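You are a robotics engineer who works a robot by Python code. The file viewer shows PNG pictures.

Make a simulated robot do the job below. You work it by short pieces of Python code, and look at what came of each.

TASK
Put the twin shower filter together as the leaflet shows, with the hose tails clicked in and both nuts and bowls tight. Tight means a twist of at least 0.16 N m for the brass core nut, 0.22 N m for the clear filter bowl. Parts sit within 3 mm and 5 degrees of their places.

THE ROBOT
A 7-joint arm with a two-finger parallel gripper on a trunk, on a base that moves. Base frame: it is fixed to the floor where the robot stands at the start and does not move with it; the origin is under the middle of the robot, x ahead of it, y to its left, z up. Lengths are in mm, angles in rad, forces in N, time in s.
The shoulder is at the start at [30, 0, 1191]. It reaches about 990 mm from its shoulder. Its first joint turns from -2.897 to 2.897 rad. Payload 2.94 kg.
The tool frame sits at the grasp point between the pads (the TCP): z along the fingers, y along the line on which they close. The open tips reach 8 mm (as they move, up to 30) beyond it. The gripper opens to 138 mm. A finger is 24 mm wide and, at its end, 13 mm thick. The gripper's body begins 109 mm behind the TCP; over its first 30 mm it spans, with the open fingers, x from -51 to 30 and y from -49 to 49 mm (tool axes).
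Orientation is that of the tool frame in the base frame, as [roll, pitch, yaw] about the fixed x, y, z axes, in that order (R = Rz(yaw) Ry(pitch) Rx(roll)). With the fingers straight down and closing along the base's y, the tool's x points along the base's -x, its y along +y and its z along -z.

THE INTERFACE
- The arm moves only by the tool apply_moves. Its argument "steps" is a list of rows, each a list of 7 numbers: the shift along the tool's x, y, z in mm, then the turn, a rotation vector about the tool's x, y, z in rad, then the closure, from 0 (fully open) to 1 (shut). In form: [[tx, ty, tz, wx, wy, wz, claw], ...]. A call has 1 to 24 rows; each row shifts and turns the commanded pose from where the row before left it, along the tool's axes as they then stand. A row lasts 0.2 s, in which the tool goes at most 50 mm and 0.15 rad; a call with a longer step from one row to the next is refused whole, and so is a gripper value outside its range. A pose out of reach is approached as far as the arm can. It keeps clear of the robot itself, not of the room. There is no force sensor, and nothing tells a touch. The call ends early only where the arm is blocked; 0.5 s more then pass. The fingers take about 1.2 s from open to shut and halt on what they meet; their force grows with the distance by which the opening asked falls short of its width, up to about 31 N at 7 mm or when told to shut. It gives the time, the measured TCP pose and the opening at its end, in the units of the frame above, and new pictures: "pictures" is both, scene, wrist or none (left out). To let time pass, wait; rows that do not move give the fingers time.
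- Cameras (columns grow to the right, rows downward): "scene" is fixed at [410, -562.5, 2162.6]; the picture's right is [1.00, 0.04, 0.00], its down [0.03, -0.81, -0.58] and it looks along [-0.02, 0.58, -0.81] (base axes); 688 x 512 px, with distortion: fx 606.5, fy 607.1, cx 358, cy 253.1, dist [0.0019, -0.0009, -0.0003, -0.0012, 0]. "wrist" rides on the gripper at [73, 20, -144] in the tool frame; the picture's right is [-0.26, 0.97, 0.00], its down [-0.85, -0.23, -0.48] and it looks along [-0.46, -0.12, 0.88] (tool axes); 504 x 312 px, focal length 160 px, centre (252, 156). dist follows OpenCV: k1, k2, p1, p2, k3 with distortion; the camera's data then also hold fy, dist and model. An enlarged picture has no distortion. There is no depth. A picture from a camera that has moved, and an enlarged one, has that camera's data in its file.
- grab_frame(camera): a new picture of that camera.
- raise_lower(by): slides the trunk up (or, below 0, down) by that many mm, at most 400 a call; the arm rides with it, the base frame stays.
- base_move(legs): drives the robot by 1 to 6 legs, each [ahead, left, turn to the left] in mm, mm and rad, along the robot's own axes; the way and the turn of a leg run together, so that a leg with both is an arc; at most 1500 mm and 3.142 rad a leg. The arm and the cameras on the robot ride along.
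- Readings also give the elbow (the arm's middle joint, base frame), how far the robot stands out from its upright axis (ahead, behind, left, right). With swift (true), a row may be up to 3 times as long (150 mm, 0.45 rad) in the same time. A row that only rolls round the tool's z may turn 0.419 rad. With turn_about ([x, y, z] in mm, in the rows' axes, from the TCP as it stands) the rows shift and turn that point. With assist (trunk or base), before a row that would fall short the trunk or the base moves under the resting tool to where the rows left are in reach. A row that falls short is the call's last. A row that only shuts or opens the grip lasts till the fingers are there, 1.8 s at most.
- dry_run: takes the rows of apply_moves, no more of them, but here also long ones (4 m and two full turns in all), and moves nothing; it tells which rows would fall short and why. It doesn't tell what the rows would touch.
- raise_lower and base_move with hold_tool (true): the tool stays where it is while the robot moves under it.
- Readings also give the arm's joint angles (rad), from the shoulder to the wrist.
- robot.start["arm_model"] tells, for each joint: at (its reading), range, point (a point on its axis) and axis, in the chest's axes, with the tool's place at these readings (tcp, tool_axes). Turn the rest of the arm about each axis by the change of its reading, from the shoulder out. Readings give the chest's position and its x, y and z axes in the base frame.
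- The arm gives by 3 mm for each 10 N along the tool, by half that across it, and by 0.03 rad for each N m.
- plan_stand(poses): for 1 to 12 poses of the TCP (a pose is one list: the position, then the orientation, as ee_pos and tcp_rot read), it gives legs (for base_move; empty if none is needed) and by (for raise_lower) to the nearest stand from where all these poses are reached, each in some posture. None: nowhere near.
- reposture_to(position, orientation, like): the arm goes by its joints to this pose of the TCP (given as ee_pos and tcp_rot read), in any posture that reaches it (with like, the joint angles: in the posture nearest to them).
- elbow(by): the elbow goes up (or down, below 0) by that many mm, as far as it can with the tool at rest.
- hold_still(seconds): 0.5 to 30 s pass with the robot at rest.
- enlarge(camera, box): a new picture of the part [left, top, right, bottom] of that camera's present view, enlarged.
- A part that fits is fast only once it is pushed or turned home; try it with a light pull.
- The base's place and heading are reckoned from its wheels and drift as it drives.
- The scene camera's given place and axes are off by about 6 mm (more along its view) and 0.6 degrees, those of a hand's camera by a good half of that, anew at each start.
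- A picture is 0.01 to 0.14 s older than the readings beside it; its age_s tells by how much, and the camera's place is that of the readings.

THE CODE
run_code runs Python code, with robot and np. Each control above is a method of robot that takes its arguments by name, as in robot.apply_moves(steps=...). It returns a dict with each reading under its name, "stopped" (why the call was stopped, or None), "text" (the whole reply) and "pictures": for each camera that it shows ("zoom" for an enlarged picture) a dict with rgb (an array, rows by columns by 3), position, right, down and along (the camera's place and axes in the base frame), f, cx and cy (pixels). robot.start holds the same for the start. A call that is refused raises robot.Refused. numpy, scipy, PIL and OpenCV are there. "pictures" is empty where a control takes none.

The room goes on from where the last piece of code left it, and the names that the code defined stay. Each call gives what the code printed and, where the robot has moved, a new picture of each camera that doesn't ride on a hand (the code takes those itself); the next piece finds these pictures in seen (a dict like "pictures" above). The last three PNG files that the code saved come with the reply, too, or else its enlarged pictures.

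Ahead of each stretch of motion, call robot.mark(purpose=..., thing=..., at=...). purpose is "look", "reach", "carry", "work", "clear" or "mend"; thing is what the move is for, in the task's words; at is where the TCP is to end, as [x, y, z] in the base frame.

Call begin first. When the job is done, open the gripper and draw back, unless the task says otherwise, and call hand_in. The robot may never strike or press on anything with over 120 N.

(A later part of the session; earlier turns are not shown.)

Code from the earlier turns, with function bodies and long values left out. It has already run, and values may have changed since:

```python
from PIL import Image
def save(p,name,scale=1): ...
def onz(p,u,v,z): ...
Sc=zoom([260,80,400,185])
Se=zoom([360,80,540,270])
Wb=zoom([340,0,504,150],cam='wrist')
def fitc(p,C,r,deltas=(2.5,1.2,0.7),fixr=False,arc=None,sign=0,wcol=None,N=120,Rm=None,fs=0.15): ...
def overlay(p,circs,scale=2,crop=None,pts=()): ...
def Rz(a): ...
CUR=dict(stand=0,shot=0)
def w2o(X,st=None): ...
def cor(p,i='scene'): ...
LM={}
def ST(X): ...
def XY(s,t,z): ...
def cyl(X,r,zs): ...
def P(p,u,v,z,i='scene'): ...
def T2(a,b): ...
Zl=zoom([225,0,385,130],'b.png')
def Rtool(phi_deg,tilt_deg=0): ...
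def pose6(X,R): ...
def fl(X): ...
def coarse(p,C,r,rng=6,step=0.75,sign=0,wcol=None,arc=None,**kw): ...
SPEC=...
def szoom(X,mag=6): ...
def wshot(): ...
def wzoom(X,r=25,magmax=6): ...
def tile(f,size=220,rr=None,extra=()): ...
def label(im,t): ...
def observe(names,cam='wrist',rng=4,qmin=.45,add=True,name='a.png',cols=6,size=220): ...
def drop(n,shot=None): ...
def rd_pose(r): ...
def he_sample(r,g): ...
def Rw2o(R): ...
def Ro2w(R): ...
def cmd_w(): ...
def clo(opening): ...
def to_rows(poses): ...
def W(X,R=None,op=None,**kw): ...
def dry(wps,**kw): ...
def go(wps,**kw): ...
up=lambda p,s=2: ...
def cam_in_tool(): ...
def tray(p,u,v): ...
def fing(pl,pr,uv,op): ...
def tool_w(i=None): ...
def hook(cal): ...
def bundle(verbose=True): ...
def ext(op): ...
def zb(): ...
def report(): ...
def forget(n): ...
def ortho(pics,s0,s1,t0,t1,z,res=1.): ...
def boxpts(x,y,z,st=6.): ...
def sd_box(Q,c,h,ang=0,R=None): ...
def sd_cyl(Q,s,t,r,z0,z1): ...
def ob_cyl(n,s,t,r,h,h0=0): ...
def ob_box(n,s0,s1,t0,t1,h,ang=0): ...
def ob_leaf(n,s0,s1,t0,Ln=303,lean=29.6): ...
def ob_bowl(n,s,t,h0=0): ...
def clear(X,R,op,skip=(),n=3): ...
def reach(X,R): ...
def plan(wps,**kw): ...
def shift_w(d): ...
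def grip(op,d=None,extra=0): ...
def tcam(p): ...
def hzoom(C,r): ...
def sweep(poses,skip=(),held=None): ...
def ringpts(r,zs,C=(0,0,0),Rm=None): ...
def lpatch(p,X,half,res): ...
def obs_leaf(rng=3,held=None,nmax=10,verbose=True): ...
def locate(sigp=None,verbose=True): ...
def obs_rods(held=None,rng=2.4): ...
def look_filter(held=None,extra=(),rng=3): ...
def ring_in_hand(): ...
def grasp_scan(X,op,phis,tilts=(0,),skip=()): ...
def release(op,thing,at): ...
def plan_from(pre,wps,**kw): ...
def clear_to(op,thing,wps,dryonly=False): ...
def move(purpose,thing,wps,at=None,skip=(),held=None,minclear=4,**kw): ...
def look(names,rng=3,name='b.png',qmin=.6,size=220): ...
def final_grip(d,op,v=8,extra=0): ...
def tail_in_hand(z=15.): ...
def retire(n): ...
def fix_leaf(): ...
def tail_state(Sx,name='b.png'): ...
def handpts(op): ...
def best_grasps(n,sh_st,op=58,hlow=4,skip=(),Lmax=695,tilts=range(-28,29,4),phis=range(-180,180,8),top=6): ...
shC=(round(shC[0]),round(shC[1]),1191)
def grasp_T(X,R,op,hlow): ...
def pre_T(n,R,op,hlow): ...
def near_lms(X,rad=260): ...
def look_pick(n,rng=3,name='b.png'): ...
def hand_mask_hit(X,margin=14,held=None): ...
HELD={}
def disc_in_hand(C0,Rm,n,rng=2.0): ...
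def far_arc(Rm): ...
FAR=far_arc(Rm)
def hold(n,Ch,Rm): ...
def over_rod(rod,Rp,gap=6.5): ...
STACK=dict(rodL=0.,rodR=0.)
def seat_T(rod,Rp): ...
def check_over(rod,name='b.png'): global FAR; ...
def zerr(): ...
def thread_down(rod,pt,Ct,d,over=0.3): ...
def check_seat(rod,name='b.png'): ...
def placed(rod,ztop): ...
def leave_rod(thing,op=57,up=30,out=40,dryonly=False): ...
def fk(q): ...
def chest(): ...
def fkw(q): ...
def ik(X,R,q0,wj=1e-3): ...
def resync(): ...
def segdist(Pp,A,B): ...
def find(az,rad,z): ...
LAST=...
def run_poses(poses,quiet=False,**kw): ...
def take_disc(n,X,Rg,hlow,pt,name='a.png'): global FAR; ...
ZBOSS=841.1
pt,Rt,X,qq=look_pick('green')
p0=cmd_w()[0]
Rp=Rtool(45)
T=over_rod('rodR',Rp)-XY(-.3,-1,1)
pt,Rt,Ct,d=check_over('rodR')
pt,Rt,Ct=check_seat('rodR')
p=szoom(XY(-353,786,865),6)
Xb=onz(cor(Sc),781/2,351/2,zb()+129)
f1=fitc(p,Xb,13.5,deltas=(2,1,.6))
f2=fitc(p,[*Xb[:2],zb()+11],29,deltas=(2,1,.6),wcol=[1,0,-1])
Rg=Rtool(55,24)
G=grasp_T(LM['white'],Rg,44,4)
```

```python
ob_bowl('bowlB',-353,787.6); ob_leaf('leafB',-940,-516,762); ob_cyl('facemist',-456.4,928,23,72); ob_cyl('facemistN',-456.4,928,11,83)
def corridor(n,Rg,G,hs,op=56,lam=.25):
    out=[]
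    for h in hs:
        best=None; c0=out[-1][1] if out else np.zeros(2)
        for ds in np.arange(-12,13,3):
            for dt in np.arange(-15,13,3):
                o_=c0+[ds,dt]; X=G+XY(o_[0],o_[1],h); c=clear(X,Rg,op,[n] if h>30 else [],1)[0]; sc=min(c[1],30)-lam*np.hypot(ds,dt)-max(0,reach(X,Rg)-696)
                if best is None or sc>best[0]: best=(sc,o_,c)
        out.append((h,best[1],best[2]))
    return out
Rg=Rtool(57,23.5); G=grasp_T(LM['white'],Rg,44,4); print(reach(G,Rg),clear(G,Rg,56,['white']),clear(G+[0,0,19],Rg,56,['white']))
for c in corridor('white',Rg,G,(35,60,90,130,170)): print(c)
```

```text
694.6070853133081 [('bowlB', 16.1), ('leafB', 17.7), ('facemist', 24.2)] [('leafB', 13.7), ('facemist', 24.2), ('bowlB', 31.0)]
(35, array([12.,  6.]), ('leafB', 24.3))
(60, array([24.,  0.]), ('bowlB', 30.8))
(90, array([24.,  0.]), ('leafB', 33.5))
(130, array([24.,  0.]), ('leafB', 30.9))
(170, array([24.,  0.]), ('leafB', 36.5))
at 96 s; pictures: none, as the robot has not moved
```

```python
leave_rod('green filter disc',op=56)
T=G+[0,0,19]
move('reach','white filter disc',[W(XY(20,600,1020),b=70),W(G+XY(28,-10,190),Rg,b=70),W(G+XY(24,0,70),b=20,v=32),W(G+XY(11,4,38),b=10,v=16),W(T+XY(1,0,0),v=12)],at=G,minclear=8)
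pt,Rt,X,qq=look_pick('white'); save(CUR['w'],'w.png',2)
```

```text
clear 5 [('stackR', (0.5, 0)), ('bossR', (16.4, 0)), ('rodR', (17.1, 0)), ('btail2', (18.7, 0))]
t 97.5 rows 5 st [ 80.96 647.11 929.39] meas-cmd [-2.04 -0.79  0.61] [ 4.68 -0.91  1.97] open 56.4 j [0.009, 0.754, -0.438, 1.721, 0.438, 0.763, -0.667] trunk 42.0
reach 23 [('white', (9.8, 22)), ('leafB', (14.7, 22)), ('facemist', (24.7, 22)), ('bowlB', (30.2, 22))]
t 102.6 rows 23 st [-455.94  858.44  854.52] meas-cmd [0.2  0.06 1.88] [ 2.13 -1.97  1.51] open 56.4 j [-0.656, 1.382, -0.393, 0.689, 0.328, 0.719, 0.232] trunk 42.0
  white d [ 0.18 -1.73] r 21.83 q 0.87 
  pink d [-0.53 -1.34] r 19.29 q 0.64 REJ
  brownB d [ 0.31 -1.13] r 19.32 q 1.00 
  strB d [-0.41 -1.43] r 21.41 q 0.79 
locate n=3 d [ 0.41  0.77  0.76  0.43 -0.06 -0.4 ] sd [0.22 0.24 0.39] res med 0.12 []
vision tcp [-455.19  857.06  855.66] vision-cmd [ 0.75 -1.38  1.14] [0.86 0.3  1.45] tips over bench 29.69
white seen [-458.54  865.42  815.49] map [-458.45  865.53  815.49] q 0.87
at 103 s; pictures: scene, b.png, w.png
```

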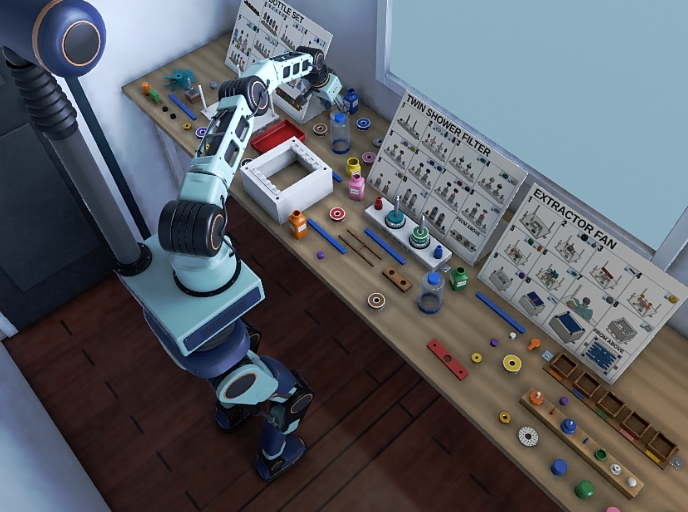

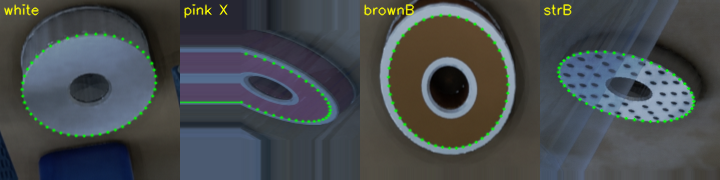

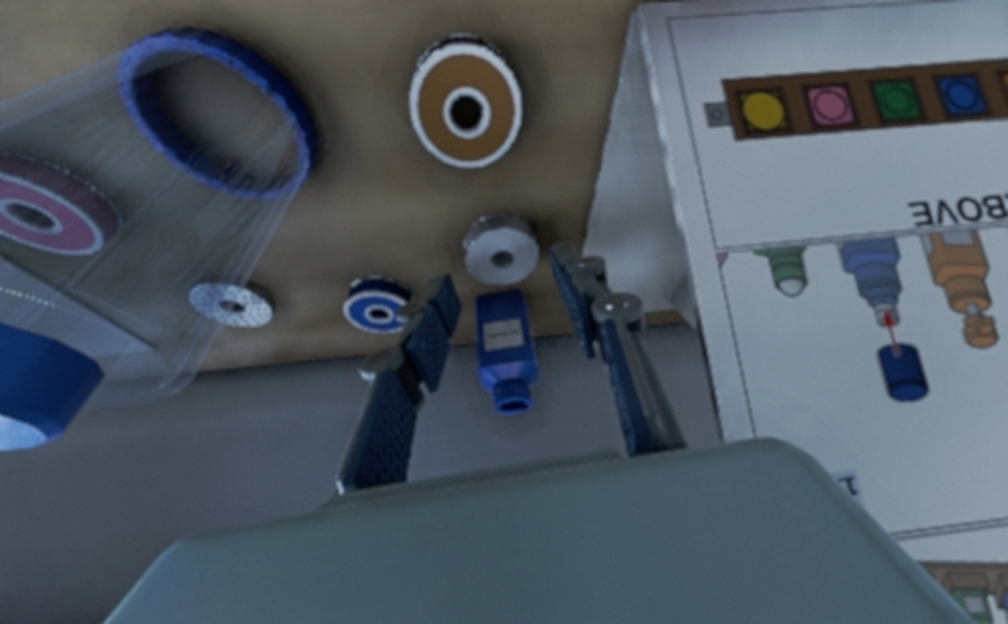

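```python
def disc_in_hand(C0,Rm,n,rng=2.0):
    q=hzoom(C0,28); out=[]
    if n.startswith('teal'): specs=[(21.7,dict(arc=FAR,fixr=False)),(7.4,dict(deltas=(.8,.5)))]
    elif n.startswith('str') or n=='white': specs=[(21.7,dict(deltas=(1.5,.9,.5)))]
    else: r_,kw=SPEC[n]; specs=[(19.4,dict(kw,deltas=(1.5,.8,.5)))]
    C=C0
    for r_,kw in specs:
        f=fitc(q,C,r_,Rm=Rm,**kw); out.append(f); C=f['C']; print('  in hand',f['C'],'r %.2f q %.2f'%(f['r'],f['q']))
    return out,q
def take_disc(n,X,Rg,hlow,pt,name='a.png'):
    global FAR
    G=grasp_T(X,Rg,44,hlow); d=G-pt; d[2]-=0.3; print('final',ST(d)); assert np.linalg.norm(d[:2])<6
    r=final_grip(d,35,v=11,extra=1); assert 42.5<r['opening']<45.5
    wshot(); he_sample(LAST,CUR['w'])
    observe([k for k in near_lms(LM[n]) if k!=n and not hand_mask_hit(LM[k],SPEC[k][0]*.6)][:6],rng=3,name=None,qmin=.7); pt,Rt=locate()
    Rm=Rt.T; FAR=far_arc(Rm); C0=Rt.T@(np.array([X[0],X[1],LM[n][2]])-pt); C0[1]=0; print('  expected',C0)
    fs,q=disc_in_hand(C0,Rm,n); Image.fromarray(overlay(q,fs,1.3)).save(name)
    good=[f for f in fs if f['q']>.6]; assert good
    Ch=np.average([f['C'] for f in good],0,weights=[f['r'] for f in good]); hold(n,Ch,Rm); print('held',Ch); return Ch
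take_disc('white',X,Rg,4,pt)
p0=cmd_w()[0]; Rp=Rtool(45,23.5); T=over_rod('rodL',Rp)-XY(-.3,-1,1)
wps=[W(p0+XY(1,0,20),b=8,v=14),W(p0+XY(11,4,40),b=10,v=18),W(p0+XY(24,0,72),b=20,v=28),W(p0+XY(28,-10,180),b=55),W(T+XY(-60,-5,26),Rp,b=40),W(T+[0,0,20],b=16),W(T,v=15)]
print(sweep(plan(wps),held=(44,HELD['pts'])))
```

```text
final [ -1.84   1.27 -20.44]
t 104.4 rows 5 st [-457.79  859.7   834.07] meas-cmd [-0.34 -0.33  1.03] [-2.72 -2.19  1.32] open 43.6 j [-0.648, 1.44, -0.394, 0.623, 0.325, 0.728, 0.25] trunk 42.0
  brownB d [ 0.57 -0.92] r 19.35 q 1.00 
  strB d [ 0.3  -0.97] r 21.47 q 0.83 
locate n=2 d [ 0.15  0.95  0.21  0.19  0.06 -0.16] sd [0.19 0.22 0.36] res med 0.03 []
vision tcp [-457.51  858.61  836.41] vision-cmd [ 0.27 -1.1   2.34] [ 0.85 -0.03  1.07] tips over bench 9.67
  expected [ 2.05  0.   21.92]
  in hand [ 1.93 -0.15 21.98] r 21.95 q 0.75
held [ 1.93 -0.15 21.98]
[('rodL', (7.1, 18)), ('facemist', (13.9, 2)), ('leafB', (18.5, 0)), ('bowlB', (19.0, 0))]
at 104 s; pictures: scene, a.png
```

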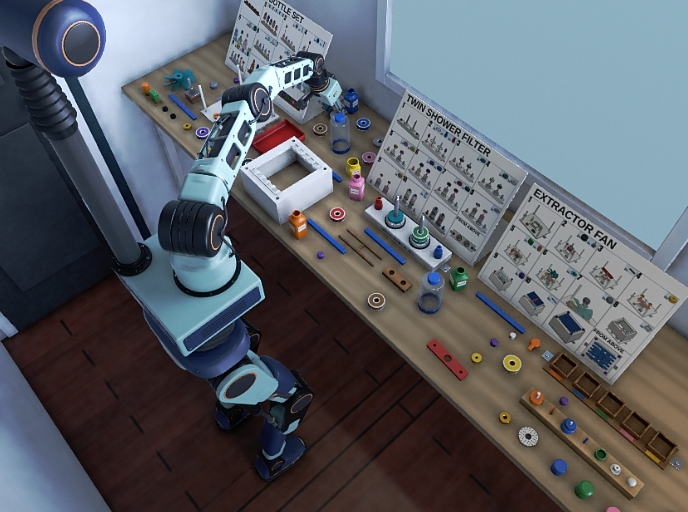

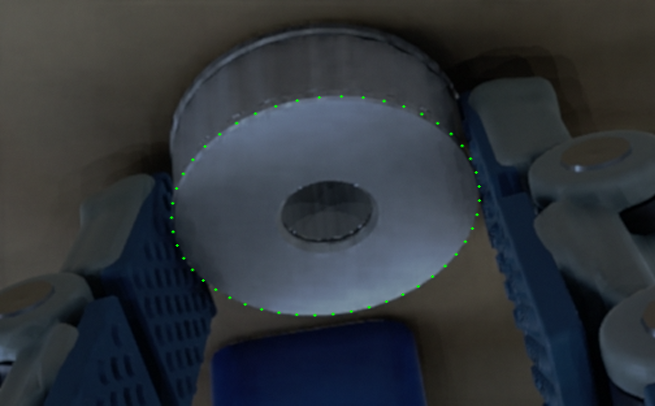

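```python
move('carry','white filter disc',wps,at=seat_T('rodL',Rp),held=(44,HELD['pts']))
pt,Rt,Ct,d=check_over('rodL')
```

```text
carry 19 [('rodL', (7.1, 18)), ('facemist', (13.9, 2)), ('leafB', (18.5, 0)), ('bowlB', (19.0, 0))]
t 108.6 rows 19 st [-12.7  681.01 980.69] meas-cmd [1.95 0.99 1.11] [0.82 2.51 1.22] open 43.6 j [0.098, 0.471, -0.096, 2.063, 0.511, 0.234, -0.654] trunk 42.0
[('rodR', np.float64(3.12), 0.98)]
leaf 13 of 14
  btail2 d [0.13 0.67] r 3.98 q 1.00 
  rtail2 d [0.11 0.34] r 3.97 q 0.99 
locate n=16 d [-0.17 -0.21  0.07  0.11  1.   -0.95] sd [0.18 0.19 0.16] res med 0.05 [('lf22', 0.87)]
vision tcp [-12.64 679.77 981.44] vision-cmd [ 0.05 -1.24  0.75] [-1.84 -0.13  0.04] tips over bench 154.67
  in hand [ 1.61 -0.15 22.12] r 21.64 q 0.88
disc top [-12.49 687.08 960.5 ] bottom to rod tip [-0.36 -0.03 -6.23] tilt [0.08 2.67] slip [-0.32 -0.01  0.14]
at 109 s; pictures: scene, b.png
```

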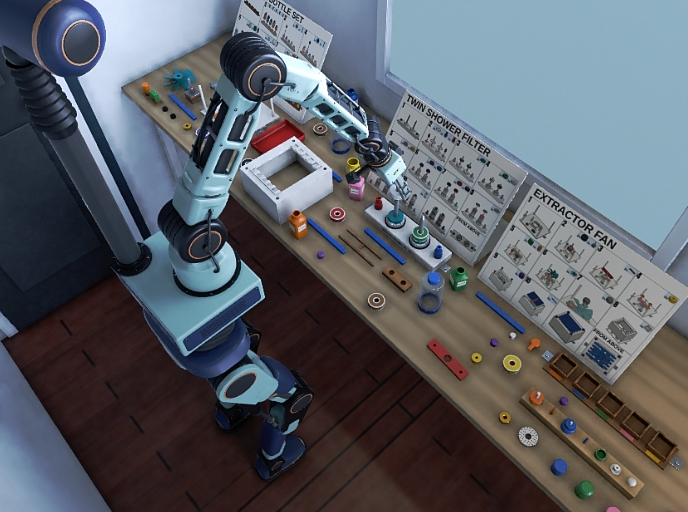

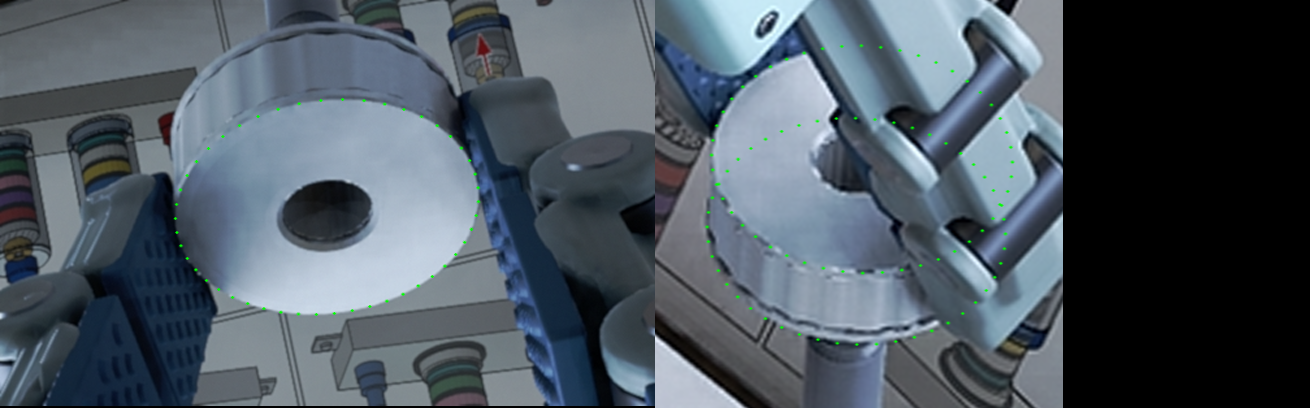

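```python
qn=np.array(LAST['joint angles']); X0,R0,_=fkw(qn); q_=qn
for dz in range(20,121,20):
    q_=ik(X0-[0,0,dz],R0,q_); print(dz,q_)
def thread_down(rod,pt,Ct,d,over=0.3,vfast=28):
    p0=cmd_w()[0]; dd=np.array([d[0],d[1],0.]); bottom=Ct[2]-HELD['h']; seat=ZBOSS+STACK[rod]
    zc=lambda z:pt[2]+(z-bottom)-0.5
    mid=max(LM[rod][2]-15-12,seat+0.); last=mid-seat<14
    wps=[W([*(p0+dd)[:2],p0[2]-max(1,min(4,-d[2]-3))],b=2,v=7)]
    wps+=[W([*(p0+dd)[:2],zc(seat+6)],v=11,b=2),W([*(p0+dd)[:2],zc(seat-over)],v=6)] if last else [W([*(p0+dd)[:2],zc(mid)],v=11)]
    r=go(wps)
    if zerr()>4.5 and not last: raise Exception('jam?')
    if not last: r=go([W([*(p0+dd)[:2],zc(seat+8)],v=vfast,b=3),W([*(p0+dd)[:2],zc(seat-over)],v=7)])
    return True
```

```text
20 [ 0.15  0.51 -0.04  2.07  0.53  0.18 -0.68]
40 [ 0.19  0.56  0.01  2.07  0.54  0.13 -0.71]
60 [ 0.24  0.61  0.07  2.07  0.54  0.07 -0.72]
80 [ 0.28  0.66  0.11  2.06  0.53  0.02 -0.74]
100 [ 0.31  0.72  0.15  2.05  0.52 -0.03 -0.74]
120 [ 0.34  0.77  0.18  2.04  0.51 -0.07 -0.75]
at 109 s; pictures: none, as the robot has not moved
```

```python
ok=thread_down('rodL',pt,Ct,d,vfast=16); pt,Rt,Ct=check_seat('rodL')
for tl in (0,3,6):
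    for phi in (52,60,68,76):
        R=Rtool(phi,tl); Tg=grasp_T(LM['pink'],R,44,4.5); print(phi,tl,'L %.0f'%reach(Tg,R),clear(Tg,R,56,['pink']),clear(Tg+[0,0,19],R,56,['pink'],2))
```

```text
t 109.7 rows 4 st [-13.06 680.98 947.7 ] meas-cmd [-0.94  0.32 -0.4 ] [0.82 2.51 1.22] open 43.6 j [0.171, 0.546, -0.007, 2.068, 0.539, 0.145, -0.7] trunk 42.0
t 111.4 rows 6 st [-13.06 680.98 887.04] meas-cmd [ 0.19  1.03 -0.14] [-1.21  0.41 -0.05] open 43.6 j [0.291, 0.7, 0.136, 2.054, 0.529, -0.01, -0.74] trunk 42.0
[('rodL', np.float64(3.06), 0.57), ('rodR', np.float64(3.02), 0.97)]
leaf 8 of 10
  btail2 d [-1.94 -1.49] r 3.96 q 0.98 
  rtail2 d [ 1.2  -1.88] r 4.00 q 0.94 
locate n=11 d [-0.4   0.04  1.77  1.93  0.25 -0.29] sd [0.16 0.15 0.16] res med 0.05 [('lf22', 0.9)]
vision tcp [-13.55 680.68 888.27] vision-cmd [-0.5  -0.31  1.23] [-0.88 -1.06  0.44] tips over bench 61.51
  in hand [ 1.98 -0.15 21.96] r 21.57 q 0.75
disc top [-13.39 687.65 867.34] expected z 866.90 off axis [-0.54  0.65]
52 0 L 680 [('leaf', 8.0), ('bowlB', 22.7), ('cream', 40.9)] [('leaf', 3.2), ('bowlB', 22.7)]
60 0 L 680 [('leaf', 8.4), ('bowlB', 23.4), ('cream', 36.1)] [('leaf', 6.7), ('bowlB', 23.4)]
68 0 L 680 [('leaf', 7.7), ('bowlB', 22.1), ('cream', 31.4)] [('leaf', 9.0), ('bowlB', 22.1)]
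76 0 L 680 [('leaf', 6.0), ('bowlB', 21.7), ('cream', 26.9)] [('leaf', 10.6), ('bowlB', 21.7)]
52 3 L 666 [('leaf', 6.7), ('bowlB', 22.8), ('cream', 39.8)] [('leaf', 1.8), ('bowlB', 22.8)]
60 3 L 665 [('leaf', 7.7), ('bowlB', 23.4), ('cream', 35.1)] [('leaf', 4.9), ('bowlB', 23.4)]
68 3 L 666 [('leaf', 7.4), ('bowlB', 22.3), ('cream', 30.3)] [('leaf', 6.5), ('bowlB', 22.3)]
76 3 L 666 [('leaf', 5.4), ('bowlB', 22.7), ('cream', 25.6)] [('leaf', 8.5), ('bowlB', 22.7)]
52 6 L 651 [('leaf', 5.6), ('bowlB', 22.7), ('cream', 38.1)] [('leaf', 0.7), ('bowlB', 22.7)]
60 6 L 651 [('leaf', 5.5), ('bowlB', 23.4), ('cream', 33.8)] [('leaf', 2.4), ('bowlB', 23.4)]
68 6 L 651 [('leaf', 6.1), ('bowlB', 22.7), ('cream', 29.3)] [('leaf', 4.8), ('bowlB', 22.7)]
76 6 L 652 [('leaf', 5.1), ('bowlB', 23.9), ('cream', 24.3)] [('leaf', 6.1), ('bowlB', 23.9)]
at 111 s; pictures: scene, b.png
```

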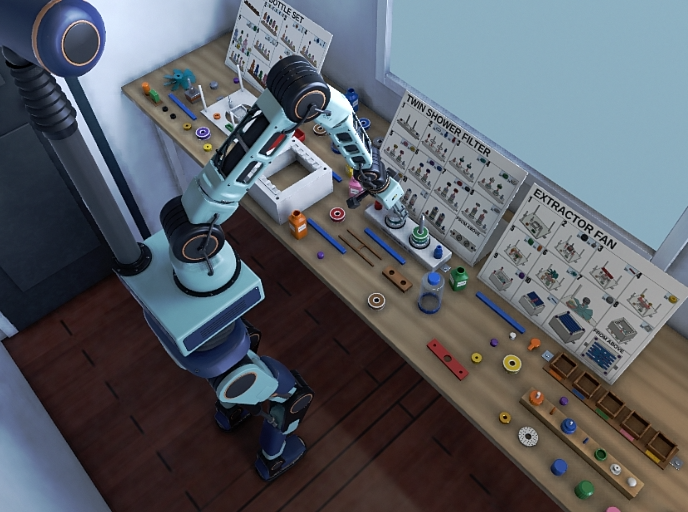

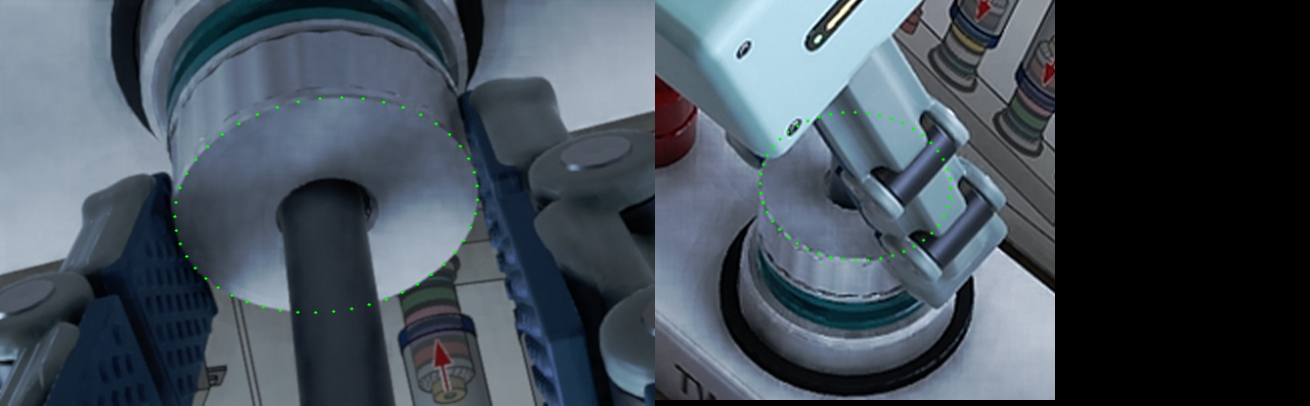

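```python
placed('rodL',867.1)
print('leaf corners',P(Se,236,548,zb()),[P(Se,452,52,z) for z in (1055,1060,1065)],ST(LM['pink']),ST(LM['lf0']),ST(LM['lf23']))
p=szoom(XY(-230,780,850),6)
im=overlay(p,cyl(XY(-244.8,741,0),24,[zb(),zb()+38])+cyl(XY(-244.8,741,0),16,[850]),1.6,pts=[XY(-194,744+.568*h,zb()+h) for h in range(0,200,15)]); Image.fromarray(im).save('a.png')
out=[]
for tl in (-8,-6,-4,-2,0,2,4,8):
    for phi in list(range(-50,21,6))+list(range(52,140,6)):
        R=Rtool(phi,tl); Tg=grasp_T(LM['pink'],R,44,4.5); L=reach(Tg,R)
        if L<698:
            c=min(clear(Tg+[0,0,h],R,54,['pink'],1)[0][::-1] for h in (0,19)); out.append((c,phi,tl,int(L)))
for o_ in sorted(out)[::-1][:10]: print(o_)
```

```text
leaf corners [-192.28  744.49  799.51] [array([-198.8 ,  901.63, 1055.  ]), array([-194.81,  897.09, 1060.  ]), array([-190.81,  892.54, 1065.  ])] [-249.69  812.94  815.5 ] [-176.48  784.24  878.04] [-176.87  828.46  954.61]
((10.9, 'cream'), 4, 8, 658)
((9.8, 'cream'), 100, -4, 695)
((9.7, 'leaf'), 4, 4, 669)
((9.4, 'leaf'), 10, 8, 655)
((8.5, 'leaf'), 4, 2, 674)
((8.3, 'leaf'), 64, -2, 690)
((7.9, 'leaf'), 58, -2, 690)
((7.7, 'cream'), -2, 4, 670)
((7.6, 'leaf'), 94, -4, 696)
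((7.6, 'leaf'), 64, 0, 680)
at 111 s; pictures: a.png
```

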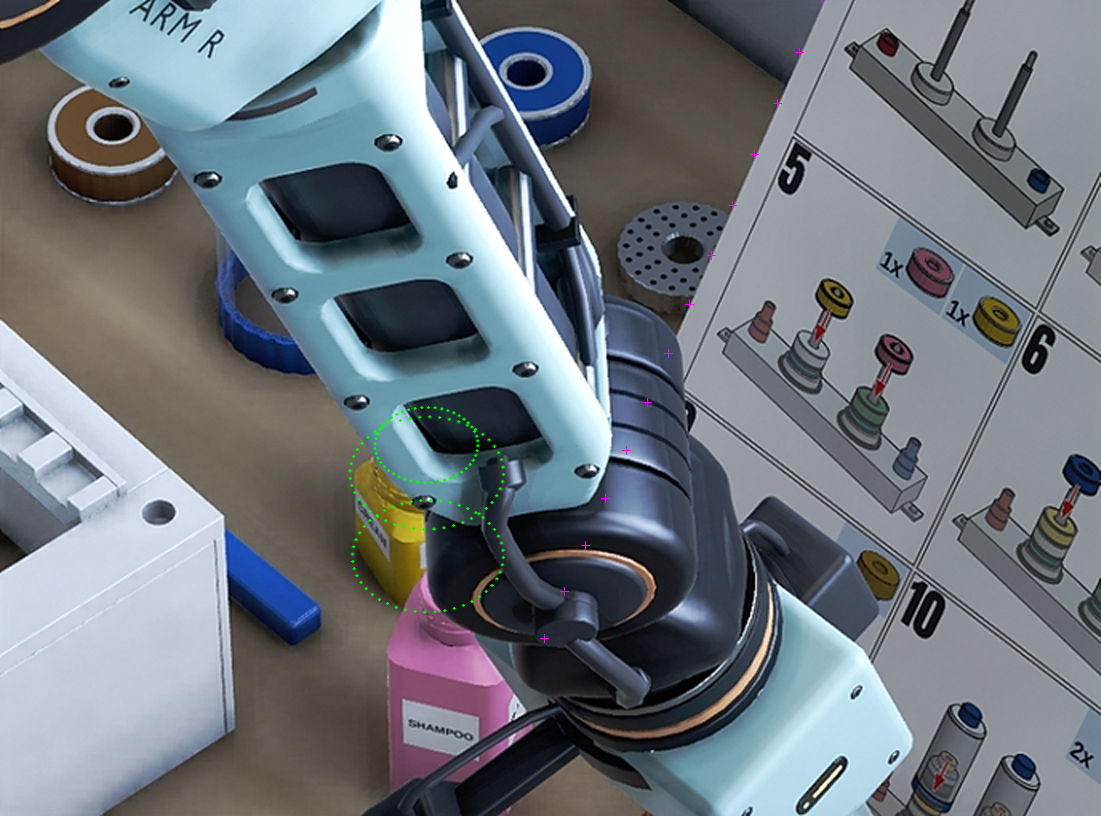

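```python
ob_leaf('leaf',-192.5,227,744.5)
for phi,tl in [(8,8),(10,10),(64,0)]:
    R=Rtool(phi,tl); Tg=grasp_T(LM['pink'],R,44,4.5); print(phi,tl,clear(Tg,R,55,['pink'],4),clear(Tg+[0,0,18.5],R,55,['pink'],4))
    print([(h,o_.tolist(),c) for h,o_,c in corridor('pink',R,Tg,(35,60,90,130,170),55)])
```

```text
8 8 [('leaf', 11.5), ('cream', 13.8), ('strB', 19.3), ('bowlB', 26.7)] [('leaf', 12.4), ('cream', 15.5), ('strB', 27.5), ('bowlB', 32.4)]
[(35, [-12.0, 12.0], ('leaf', 24.0)), (60, [-21.0, 12.0], ('bowlB', 30.4)), (90, [-21.0, 12.0], ('leaf', 33.3)), (130, [-21.0, 12.0], ('leaf', 38.8)), (170, [-21.0, 12.0], ('leaf', 47.9))]
10 10 [('leaf', 11.7), ('cream', 14.4), ('strB', 19.7), ('bowlB', 22.5)] [('leaf', 12.5), ('cream', 16.6), ('strB', 28.3), ('bowlB', 29.1)]
[(35, [-12.0, 12.0], ('leaf', 24.0)), (60, [-21.0, 15.0], ('bowlB', 29.8)), (90, [-21.0, 15.0], ('leaf', 32.2)), (130, [-21.0, 15.0], ('leaf', 37.4)), (170, [-21.0, 15.0], ('leaf', 45.2))]
64 0 [('leaf', 9.1), ('bowlB', 23.6), ('cream', 33.7), ('strB', 51.6)] [('leaf', 9.5), ('bowlB', 23.6), ('cream', 33.7), ('strB', 54.1)]
[(35, [-9.0, 12.0], ('leaf', 18.4)), (60, [-12.0, 18.0], ('leaf', 17.3)), (90, [-15.0, 15.0], ('leaf', 18.6)), (130, [-21.0, 12.0], ('leaf', 27.9)), (170, [-21.0, 12.0], ('leaf', 35.2))]
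at 111 s; pictures: none, as the robot has not moved
```

```python
leave_rod('white filter disc',op=55,up=40,out=25)
Rg=Rtool(8,8); G=grasp_T(LM['pink'],Rg,44,4.5); T=G+[0,0,18.5]; ARM_ERR=XY(0,-1,.7)
move('reach','pink filter disc',[W(XY(-40,655,1000),b=45),W(G+XY(-22,4,185),Rg,b=60),W(G+XY(-21,12,68),b=18,v=30),W(G+XY(-10,9,37),b=9,v=15),W(T-ARM_ERR,v=11)],at=G,minclear=8)
pt,Rt,X,qq=look_pick('pink'); save(CUR['w'],'w.png',2)
```

```text
clear 5 [('stackL', (0.3, 0)), ('bossL', (15.7, 0)), ('rodL', (16.7, 0)), ('rtail2', (18.5, 0))]
t 112.9 rows 5 st [-13.06 655.98 941.04] meas-cmd [-1.08  0.14 -0.44] [ 1.03 -3.03 -0.45] open 54.7 j [0.26, 0.52, 0.086, 2.157, 0.529, 0.07, -0.719] trunk 42.0
reach 17 [('pink', (9.6, 16)), ('leaf', (13.1, 16)), ('rodL', (13.7, 1)), ('cream', (16.1, 16))]
t 116.7 rows 17 st [-250.93  812.29  852.87] meas-cmd [-2.28 -1.9   0.53] [-0.52 -0.46 -4.12] open 54.7 j [-0.557, 1.244, -0.569, 1.019, 0.534, 0.923, 0.696] trunk 42.0
  pink d [0.14 1.99] r 19.45 q 1.00 
  blue d [-0.22  1.95] r 19.42 q 1.00 
  rtail2 d [1.09 1.98] r 4.04 q 0.91 
locate n=3 d [-1.27 -1.25 -0.32  0.22  0.21 -1.39] sd [0.21 0.25 0.2 ] res med 0.03 []
vision tcp [-252.14  810.25  854.31] vision-cmd [-1.21 -2.04  1.43] [-1.02  0.73 -3.73] tips over bench 26.07
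pink seen [-249.7   812.93  815.5 ] map [-249.69  812.94  815.5 ] q 1.00
at 117 s; pictures: scene, b.png, w.png
```

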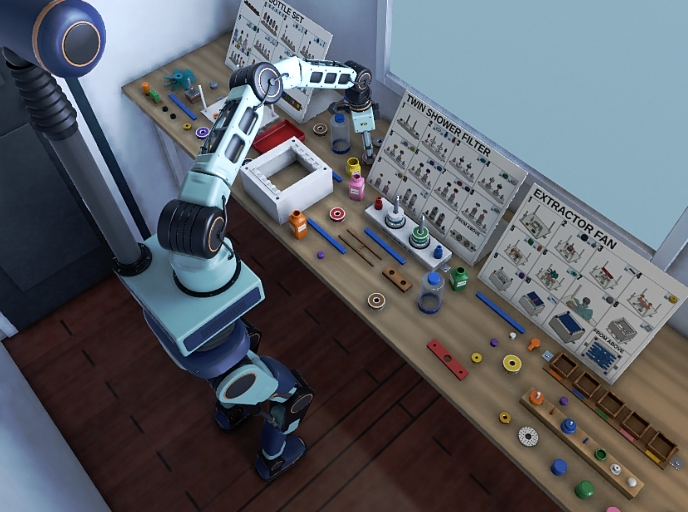

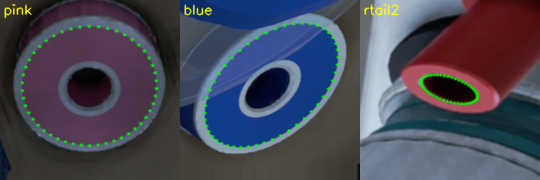

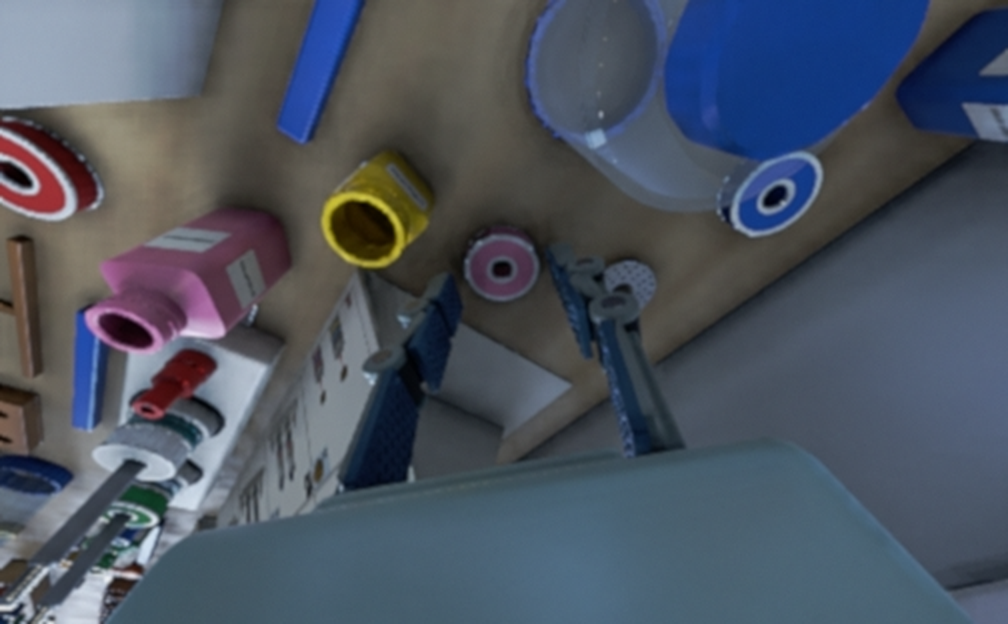

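```python
take_disc('pink',X,Rg,4.5,pt)
p0=cmd_w()[0]; Rp=Rtool(38,8); T=over_rod('rodR',Rp)-XY(-.3,-1,1)
wps=[W(p0+XY(0,0,20),b=8,v=14),W(p0+XY(-10,9,39),b=9,v=18),W(p0+XY(-21,12,70),b=18,v=28),W(p0+XY(-20,0,185),b=50),W(T+XY(-110,0,32),Rp,b=40),W(T+[0,0,24],b=18),W(T,v=15)]
move('carry','pink filter disc',wps,at=seat_T('rodR',Rp),held=(44,HELD['pts']),minclear=6)
pt,Rt,Ct,d=check_over('rodR')
```

```text
final [  1.2    1.03 -19.53]
t 118.8 rows 5 st [-249.73  813.32  833.34] meas-cmd [ 0.36 -2.25  0.86] [-0.52 -0.46 -4.12] open 43.2 j [-0.546, 1.281, -0.559, 1.004, 0.538, 0.901, 0.698] trunk 42.0
  blue d [0.44 1.56] r 19.46 q 0.83 
  rtail2 d [1.83 1.51] r 4.07 q 0.87 
locate n=2 d [-1.47 -0.62 -0.27  0.45  0.25 -1.15] sd [0.2  0.42 0.21] res med 0.06 []
vision tcp [-250.19  810.95  834.91] vision-cmd [-0.46 -2.36  1.57] [ 0.35  1.14 -3.23] tips over bench 5.97
  expected [ 0.84  0.   19.48]
  in hand [ 0.88 -0.12 19.48] r 19.43 q 1.00
held [ 0.88 -0.12 19.48]
carry 17 [('rodR', (7.0, 16)), ('leaf', (14.6, 0)), ('cream', (16.9, 0)), ('strB', (22.1, 0))]
t 122.6 rows 17 st [ 81.23 685.63 979.15] meas-cmd [ 0.4  -0.2  -0.05] [-3.02 -0.35 -2.  ] open 43.2 j [-0.028, 0.679, -0.482, 1.7, 0.489, 0.742, -0.567] trunk 42.0
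[('rodL', np.float64(2.98), 0.92)]
leaf 14 of 14
  btail2 d [-0.11  0.77] r 3.93 q 1.00 
  rtail2 d [-0.02  0.61] r 3.97 q 0.97 
locate n=17 d [-0.48 -0.34  0.04 -0.37  0.01 -0.92] sd [0.19 0.16 0.18] res med 0.03 [('lf21', 0.61)]
vision tcp [ 81.97 683.78 979.79] vision-cmd [ 0.74 -1.85  0.64] [-2.59 -1.09 -1.6 ] tips over bench 150.84
  in hand [ 0.9  -0.13 19.47] r 19.42 q 1.00
disc top [ 82.34 685.52 960.38] bottom to rod tip [-1.1   0.96 -6.14] tilt [-2.25  2.32] slip [ 0.02 -0.   -0.  ]
at 123 s; pictures: scene, a.png, b.png
```

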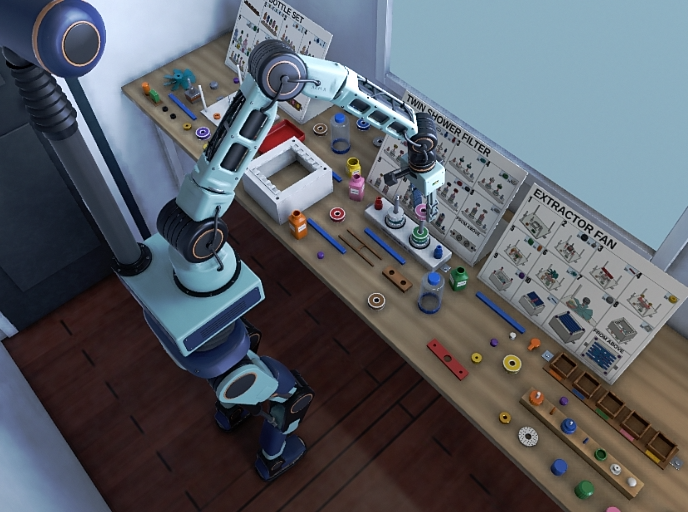

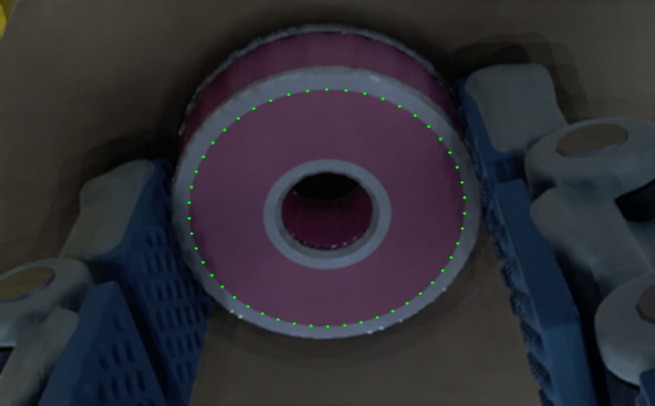

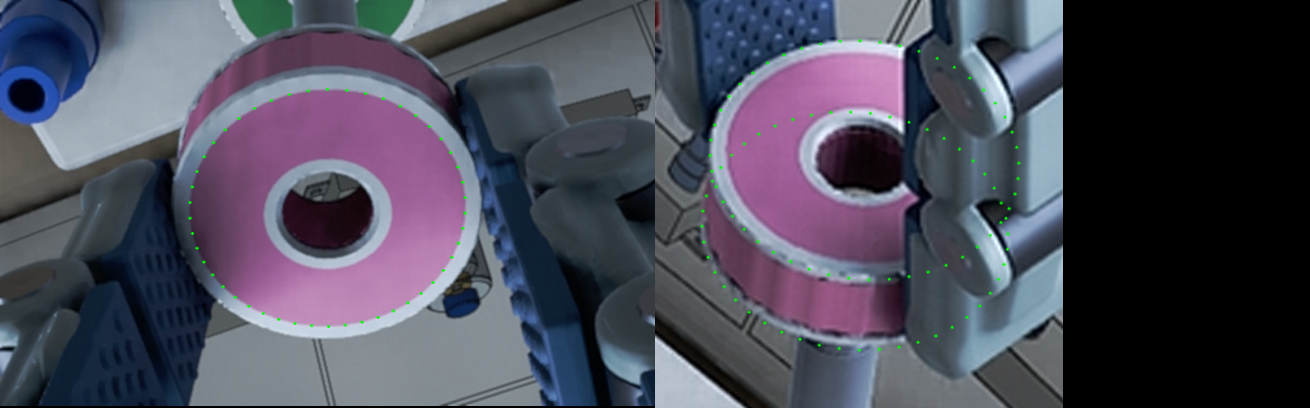

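```python
ok=thread_down('rodR',pt,Ct,d*[.8,.8,1]); pt,Rt,Ct=check_seat('rodR')
for tl in (7,9):
    for phi in (-12,0,12,24):
        R=Rtool(phi,tl); Tg=grasp_T(LM['yellow'],R,44,4.5); print(phi,tl,'L %.0f'%reach(Tg,R),clear(Tg,R,58,['yellow']))
```

```text
t 123.7 rows 4 st [ 80.35 686.4  946.15] meas-cmd [ 0.09 -0.17 -0.65] [-3.5   1.83 -3.86] open 43.2 j [-0.005, 0.733, -0.442, 1.71, 0.518, 0.675, -0.59] trunk 42.0
t 124.8 rows 4 st [ 80.35 686.4  901.61] meas-cmd [ 0.3  -0.1  -0.61] [ 0.35  3.66 -0.28] open 43.2 j [0.037, 0.812, -0.387, 1.703, 0.555, 0.597, -0.623] trunk 42.0
[('rodL', np.float64(2.96), 0.97), ('rodR', np.float64(3.0), 1.0)]
leaf 11 of 12
  rtail2 d [0.81 0.24] r 4.01 q 0.96 
locate n=14 d [-0.55 -0.09  0.95 -0.98 -0.63  0.77] sd [0.14 0.11 0.13] res med 0.03 []
vision tcp [ 81.06 685.33 902.92] vision-cmd [ 0.71 -1.07  1.31] [-3.11 -0.2  -2.08] tips over bench 73.97
  in hand [ 0.92 -0.12 19.47] r 19.44 q 0.88
disc top [ 81.41 687.08 883.51] expected z 883.00 off axis [0.14 0.64]
-12 7 L 687 [('ocap', 24.3), ('wcap', 28.0), ('pcap1', 28.5)]
0 7 L 687 [('pcap1', 21.3), ('wcap', 28.0), ('ocap', 30.8)]
12 7 L 689 [('pcap1', 17.0), ('wcap', 26.7), ('rack', 26.9)]
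24 7 L 692 [('pcap1', 17.1), ('rack', 26.6), ('wcap', 29.6)]
-12 9 L 677 [('ocap', 23.9), ('wcap', 28.1), ('pcap1', 28.7)]
0 9 L 678 [('pcap1', 21.4), ('wcap', 28.0), ('ocap', 30.4)]
12 9 L 680 [('pcap1', 17.1), ('wcap', 26.6), ('rack', 27.3)]
24 9 L 684 [('pcap1', 17.1), ('rack', 26.5), ('wcap', 29.3)]
at 125 s; pictures: scene, b.png
```

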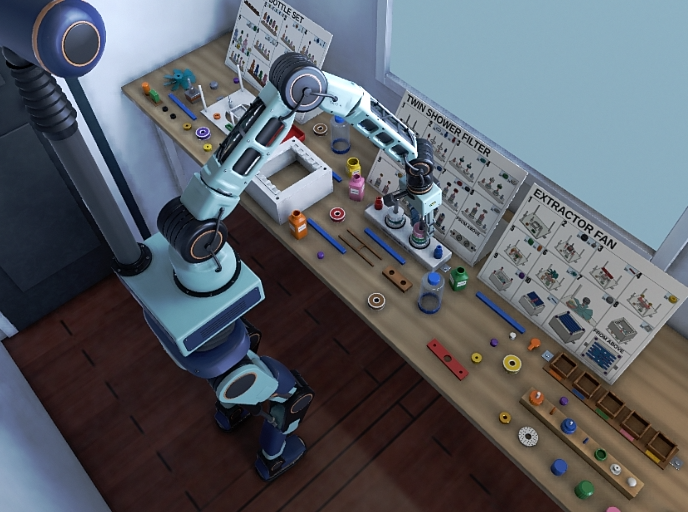

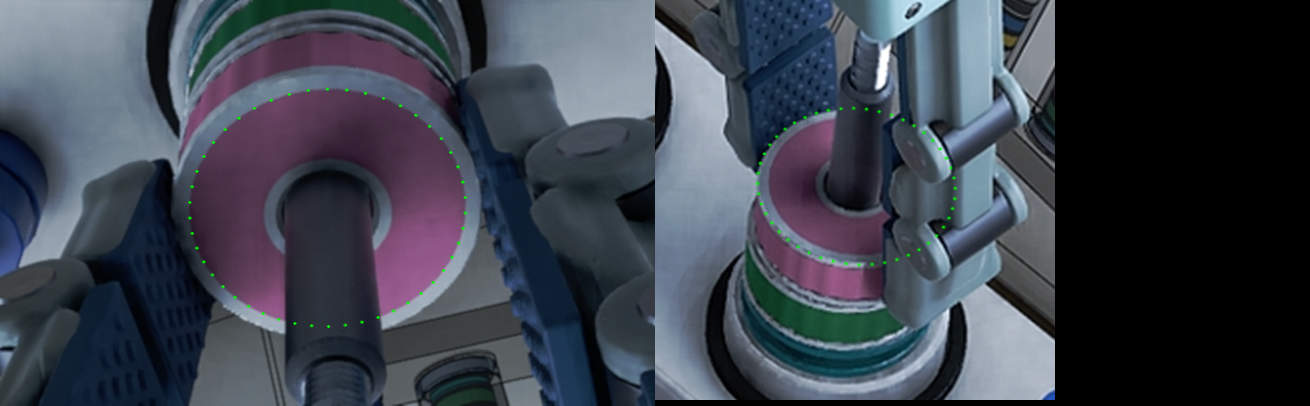

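```python
placed('rodR',883.3); leave_rod('pink filter disc',op=57,up=45,out=18)
Rg=Rtool(20,8); G=grasp_T(LM['yellow'],Rg,44,4.5); T=G+[0,0,18.5]
move('reach','yellow filter disc',[W(XY(90,645,1005),b=35),W(G+XY(-20,0,170),Rg,b=80),W(T-ARM_ERR,v=26)],at=G,minclear=8)
pt,Rt,X,qq=look_pick('yellow')
```

```text
clear 5 [('stackR', (0.1, 0)), ('rodR', (17.1, 0)), ('btail2', (21.3, 0)), ('stackL', (29.5, 0))]
t 126.4 rows 5 st [ 78.16 668.53 960.61] meas-cmd [ 1.83 -0.38  1.39] [ 0.97  2.88 -0.28] open 57.2 j [-0.023, 0.668, -0.468, 1.777, 0.515, 0.674, -0.607] trunk 42.0
reach 17 [('yellow', (10.8, 16)), ('pcap1', (20.1, 16)), ('rodR', (22.1, 0)), ('rack', (28.6, 16))]
t 130.3 rows 17 st [482.27 589.97 852.87] meas-cmd [-0.43 -0.05  0.43] [ 0.54  3.02 -2.26] open 57.2 j [0.782, 1.351, -0.478, 0.735, 0.62, 1.037, -0.742] trunk 42.0
  yellow d [-0.15  0.42] r 19.28 q 1.00 
  ynut d [0.01 0.66] r 3.31 q 0.76 
  nutA d [-0.65  0.91] r 4.27 q 0.95 
  strA d [-0.81  0.92] r 21.38 q 0.77 
locate n=4 d [-0.5  -0.45  0.71 -0.4   0.08  0.22] sd [0.25 0.26 0.28] res med 0.06 []
vision tcp [482.33 589.03 853.61] vision-cmd [ 0.06 -0.94  0.73] [-0.1   4.35 -1.14] tips over bench 25.57
yellow seen [483.2  590.85 815.47] map [483.14 590.84 815.47] q 1.00
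at 130 s; pictures: scene, b.png
```

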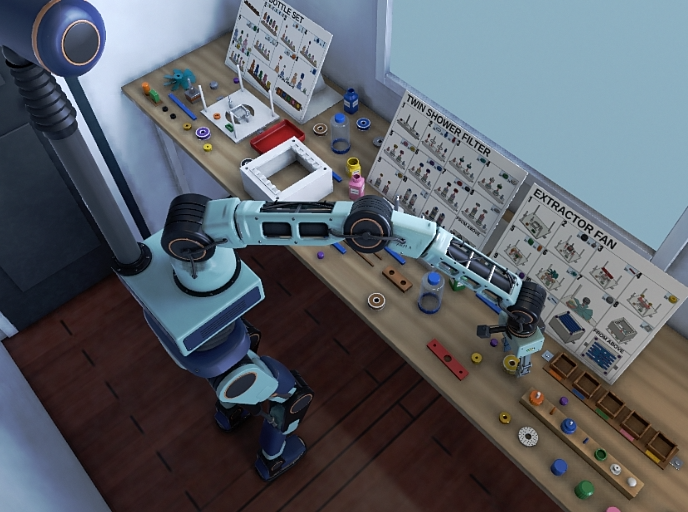

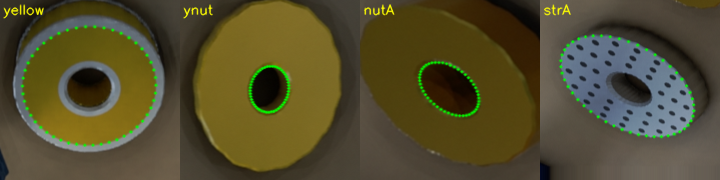

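```python
take_disc('yellow',X,Rg,4.5,pt)
p0=cmd_w()[0]; Rp=Rtool(40,8); T=over_rod('rodL',Rp)-XY(0,-1,.8)
wps=[W(p0+XY(-10,0,172),b=85),W(T+XY(110,-12,30),Rp,b=40),W(T+[0,0,24],b=18),W(T,v=15)]
move('carry','yellow filter disc',wps,at=seat_T('rodL',Rp),held=(44,HELD['pts']),minclear=6)
pt,Rt,Ct,d=check_over('rodL')
```

```text
final [ -0.    -0.05 -18.83]
t 132.2 rows 5 st [482.27 589.92 834.04] meas-cmd [-1.35  0.64 -0.14] [ 0.18  3.95 -2.26] open 43.5 j [0.785, 1.384, -0.471, 0.719, 0.621, 1.018, -0.738] trunk 42.0
  ynut d [ 0.15 -0.82] r 3.31 q 0.82 
  nutA d [ 0.35 -0.84] r 4.29 q 0.93 
  strA d [ 0.66 -0.79] r 21.49 q 0.83 
locate n=3 d [ 0.45  0.65 -0.22  0.36  0.09 -0.34] sd [0.21 0.23 0.24] res med 0.05 []
vision tcp [481.17 589.17 834.64] vision-cmd [-1.1  -0.75  0.6 ] [-3.55  4.   -1.5 ] tips over bench 5.69
  expected [ 0.22  0.   19.31]
  in hand [ 0.4  -0.08 19.29] r 19.31 q 1.00
held [ 0.4  -0.08 19.29]
carry 18 [('rodL', (7.2, 17)), ('pcap1', (22.8, 0)), ('wcap', (32.6, 0)), ('rack', (33.5, 0))]
t 136.2 rows 18 st [-13.12 685.73 979.13] meas-cmd [ 0.34  0.95 -0.23] [-3.01 -0.45 -3.9 ] open 43.5 j [-0.223, 0.635, -0.487, 1.784, 0.468, 0.691, -0.421] trunk 42.0
[('rodR', np.float64(3.08), 1.0)]
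leaf 9 of 9
  btail2 d [0.64 0.29] r 3.95 q 1.00 
  rtail2 d [1.04 0.27] r 4.05 q 1.00 
locate n=12 d [-1.07  0.71  0.11 -0.99 -0.67 -0.45] sd [0.19 0.21 0.15] res med 0.05 [('lf19', 0.38)]
vision tcp [-12.33 685.11 979.15] vision-cmd [ 0.8  -0.63  0.02] [-2.07  0.88 -3.35] tips over bench 150.21
  in hand [ 0.43 -0.07 19.28] r 19.31 q 1.00
disc top [-12.07 687.31 959.98] bottom to rod tip [-0.81 -0.34 -5.72] tilt [-1.67 -2.62] slip [ 0.03  0.   -0.  ]
at 136 s; pictures: scene, a.png, b.png
```

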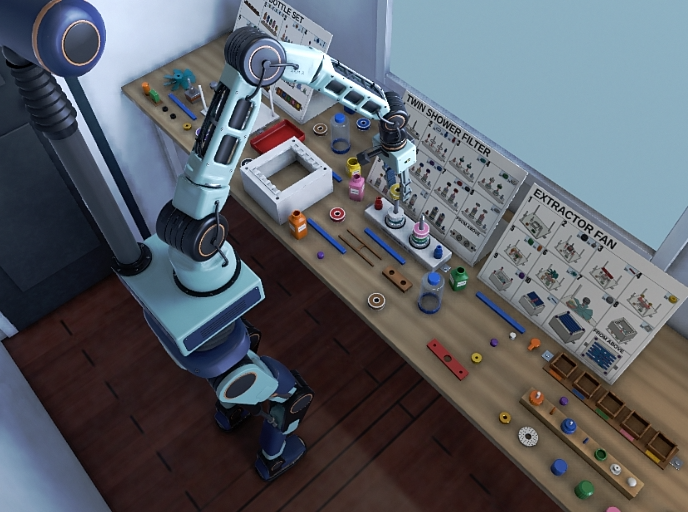

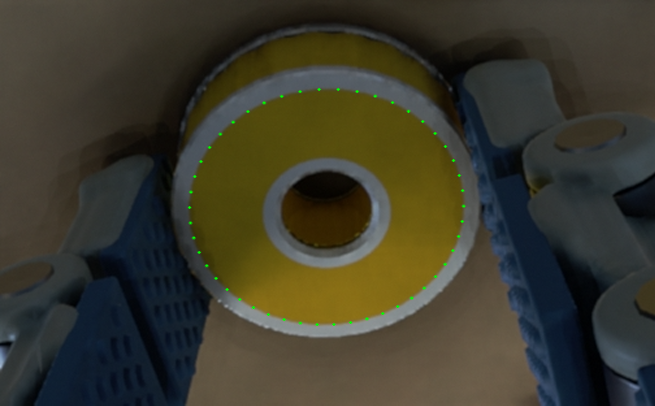

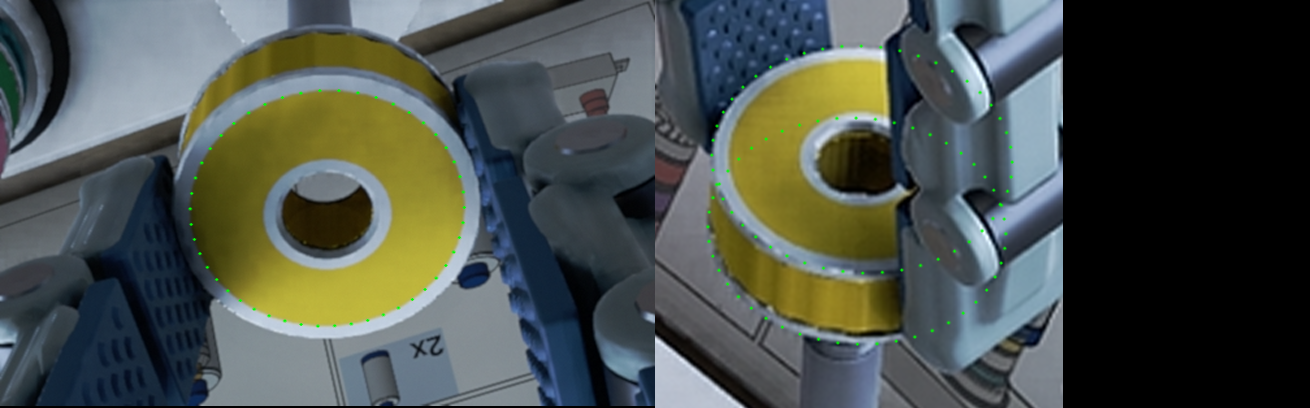

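```python
ok=thread_down('rodL',pt,Ct,d*[.8,.8,1]); pt,Rt,Ct=check_seat('rodL')
out=[]
for tl in (21,22,23,24,25,26,28):
    for phi in range(36,100,4):
        R=Rtool(phi,tl); Tg=grasp_T(LM['blue'],R,44,4); L=reach(Tg,R)
        if L<704:
            c=min(clear(Tg+[0,0,h],R,55,['blue'],1)[0][::-1] for h in (0,19)); out.append((c,phi,tl,int(L)))
for o_ in sorted(out)[::-1][:12]: print(o_)
print(ST(LM['blue']))
```

```text
t 137.3 rows 4 st [-13.77 685.46 945.93] meas-cmd [ 0.21  0.03 -2.63] [-1.51  0.85 -3.62] open 42.6 j [-0.19, 0.691, -0.44, 1.799, 0.504, 0.616, -0.452] trunk 42.0
t 138.4 rows 4 st [-13.77 685.46 901.46] meas-cmd [0.63 0.17 0.74] [-0.2  -0.67 -5.63] open 42.6 j [-0.147, 0.77, -0.38, 1.796, 0.545, 0.534, -0.487] trunk 42.0
[('rodL', np.float64(3.0), 0.82), ('rodR', np.float64(3.09), 0.97)]
leaf 7 of 8
  btail2 d [0.93 0.14] r 4.05 q 1.00 
  rtail2 d [0.23 0.31] r 4.12 q 0.94 
locate n=11 d [-0.26  0.25 -0.44  0.08 -0.03  0.42] sd [0.13 0.12 0.12] res med 0.02 []
vision tcp [-13.32 685.24 902.84] vision-cmd [ 0.45 -0.22  1.38] [ 0.81  1.3  -4.23] tips over bench 73.88
  in hand [ 0.38 -0.09 19.29] r 19.33 q 0.88
disc top [-13.06 687.53 883.68] expected z 883.10 off axis [-0.21  0.52]
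((12.3, 'bowlB'), 44, 23, 701)
((11.5, 'bowlB'), 84, 22, 702)
((11.1, 'bowlB'), 44, 24, 697)
((10.6, 'bowlB'), 40, 24, 700)
((9.9, 'bowlB'), 88, 23, 701)
((9.8, 'bowlB'), 84, 23, 698)
((9.5, 'bowlB'), 48, 22, 702)
((9.4, 'bowlB'), 44, 25, 693)
((9.1, 'bowlB'), 48, 23, 698)
((9.0, 'bowlB'), 92, 24, 701)
((9.0, 'bowlB'), 80, 24, 691)
((9.0, 'bowlB'), 80, 23, 695)
[-372.41  904.5   815.5 ]
at 138 s; pictures: scene, b.png
```

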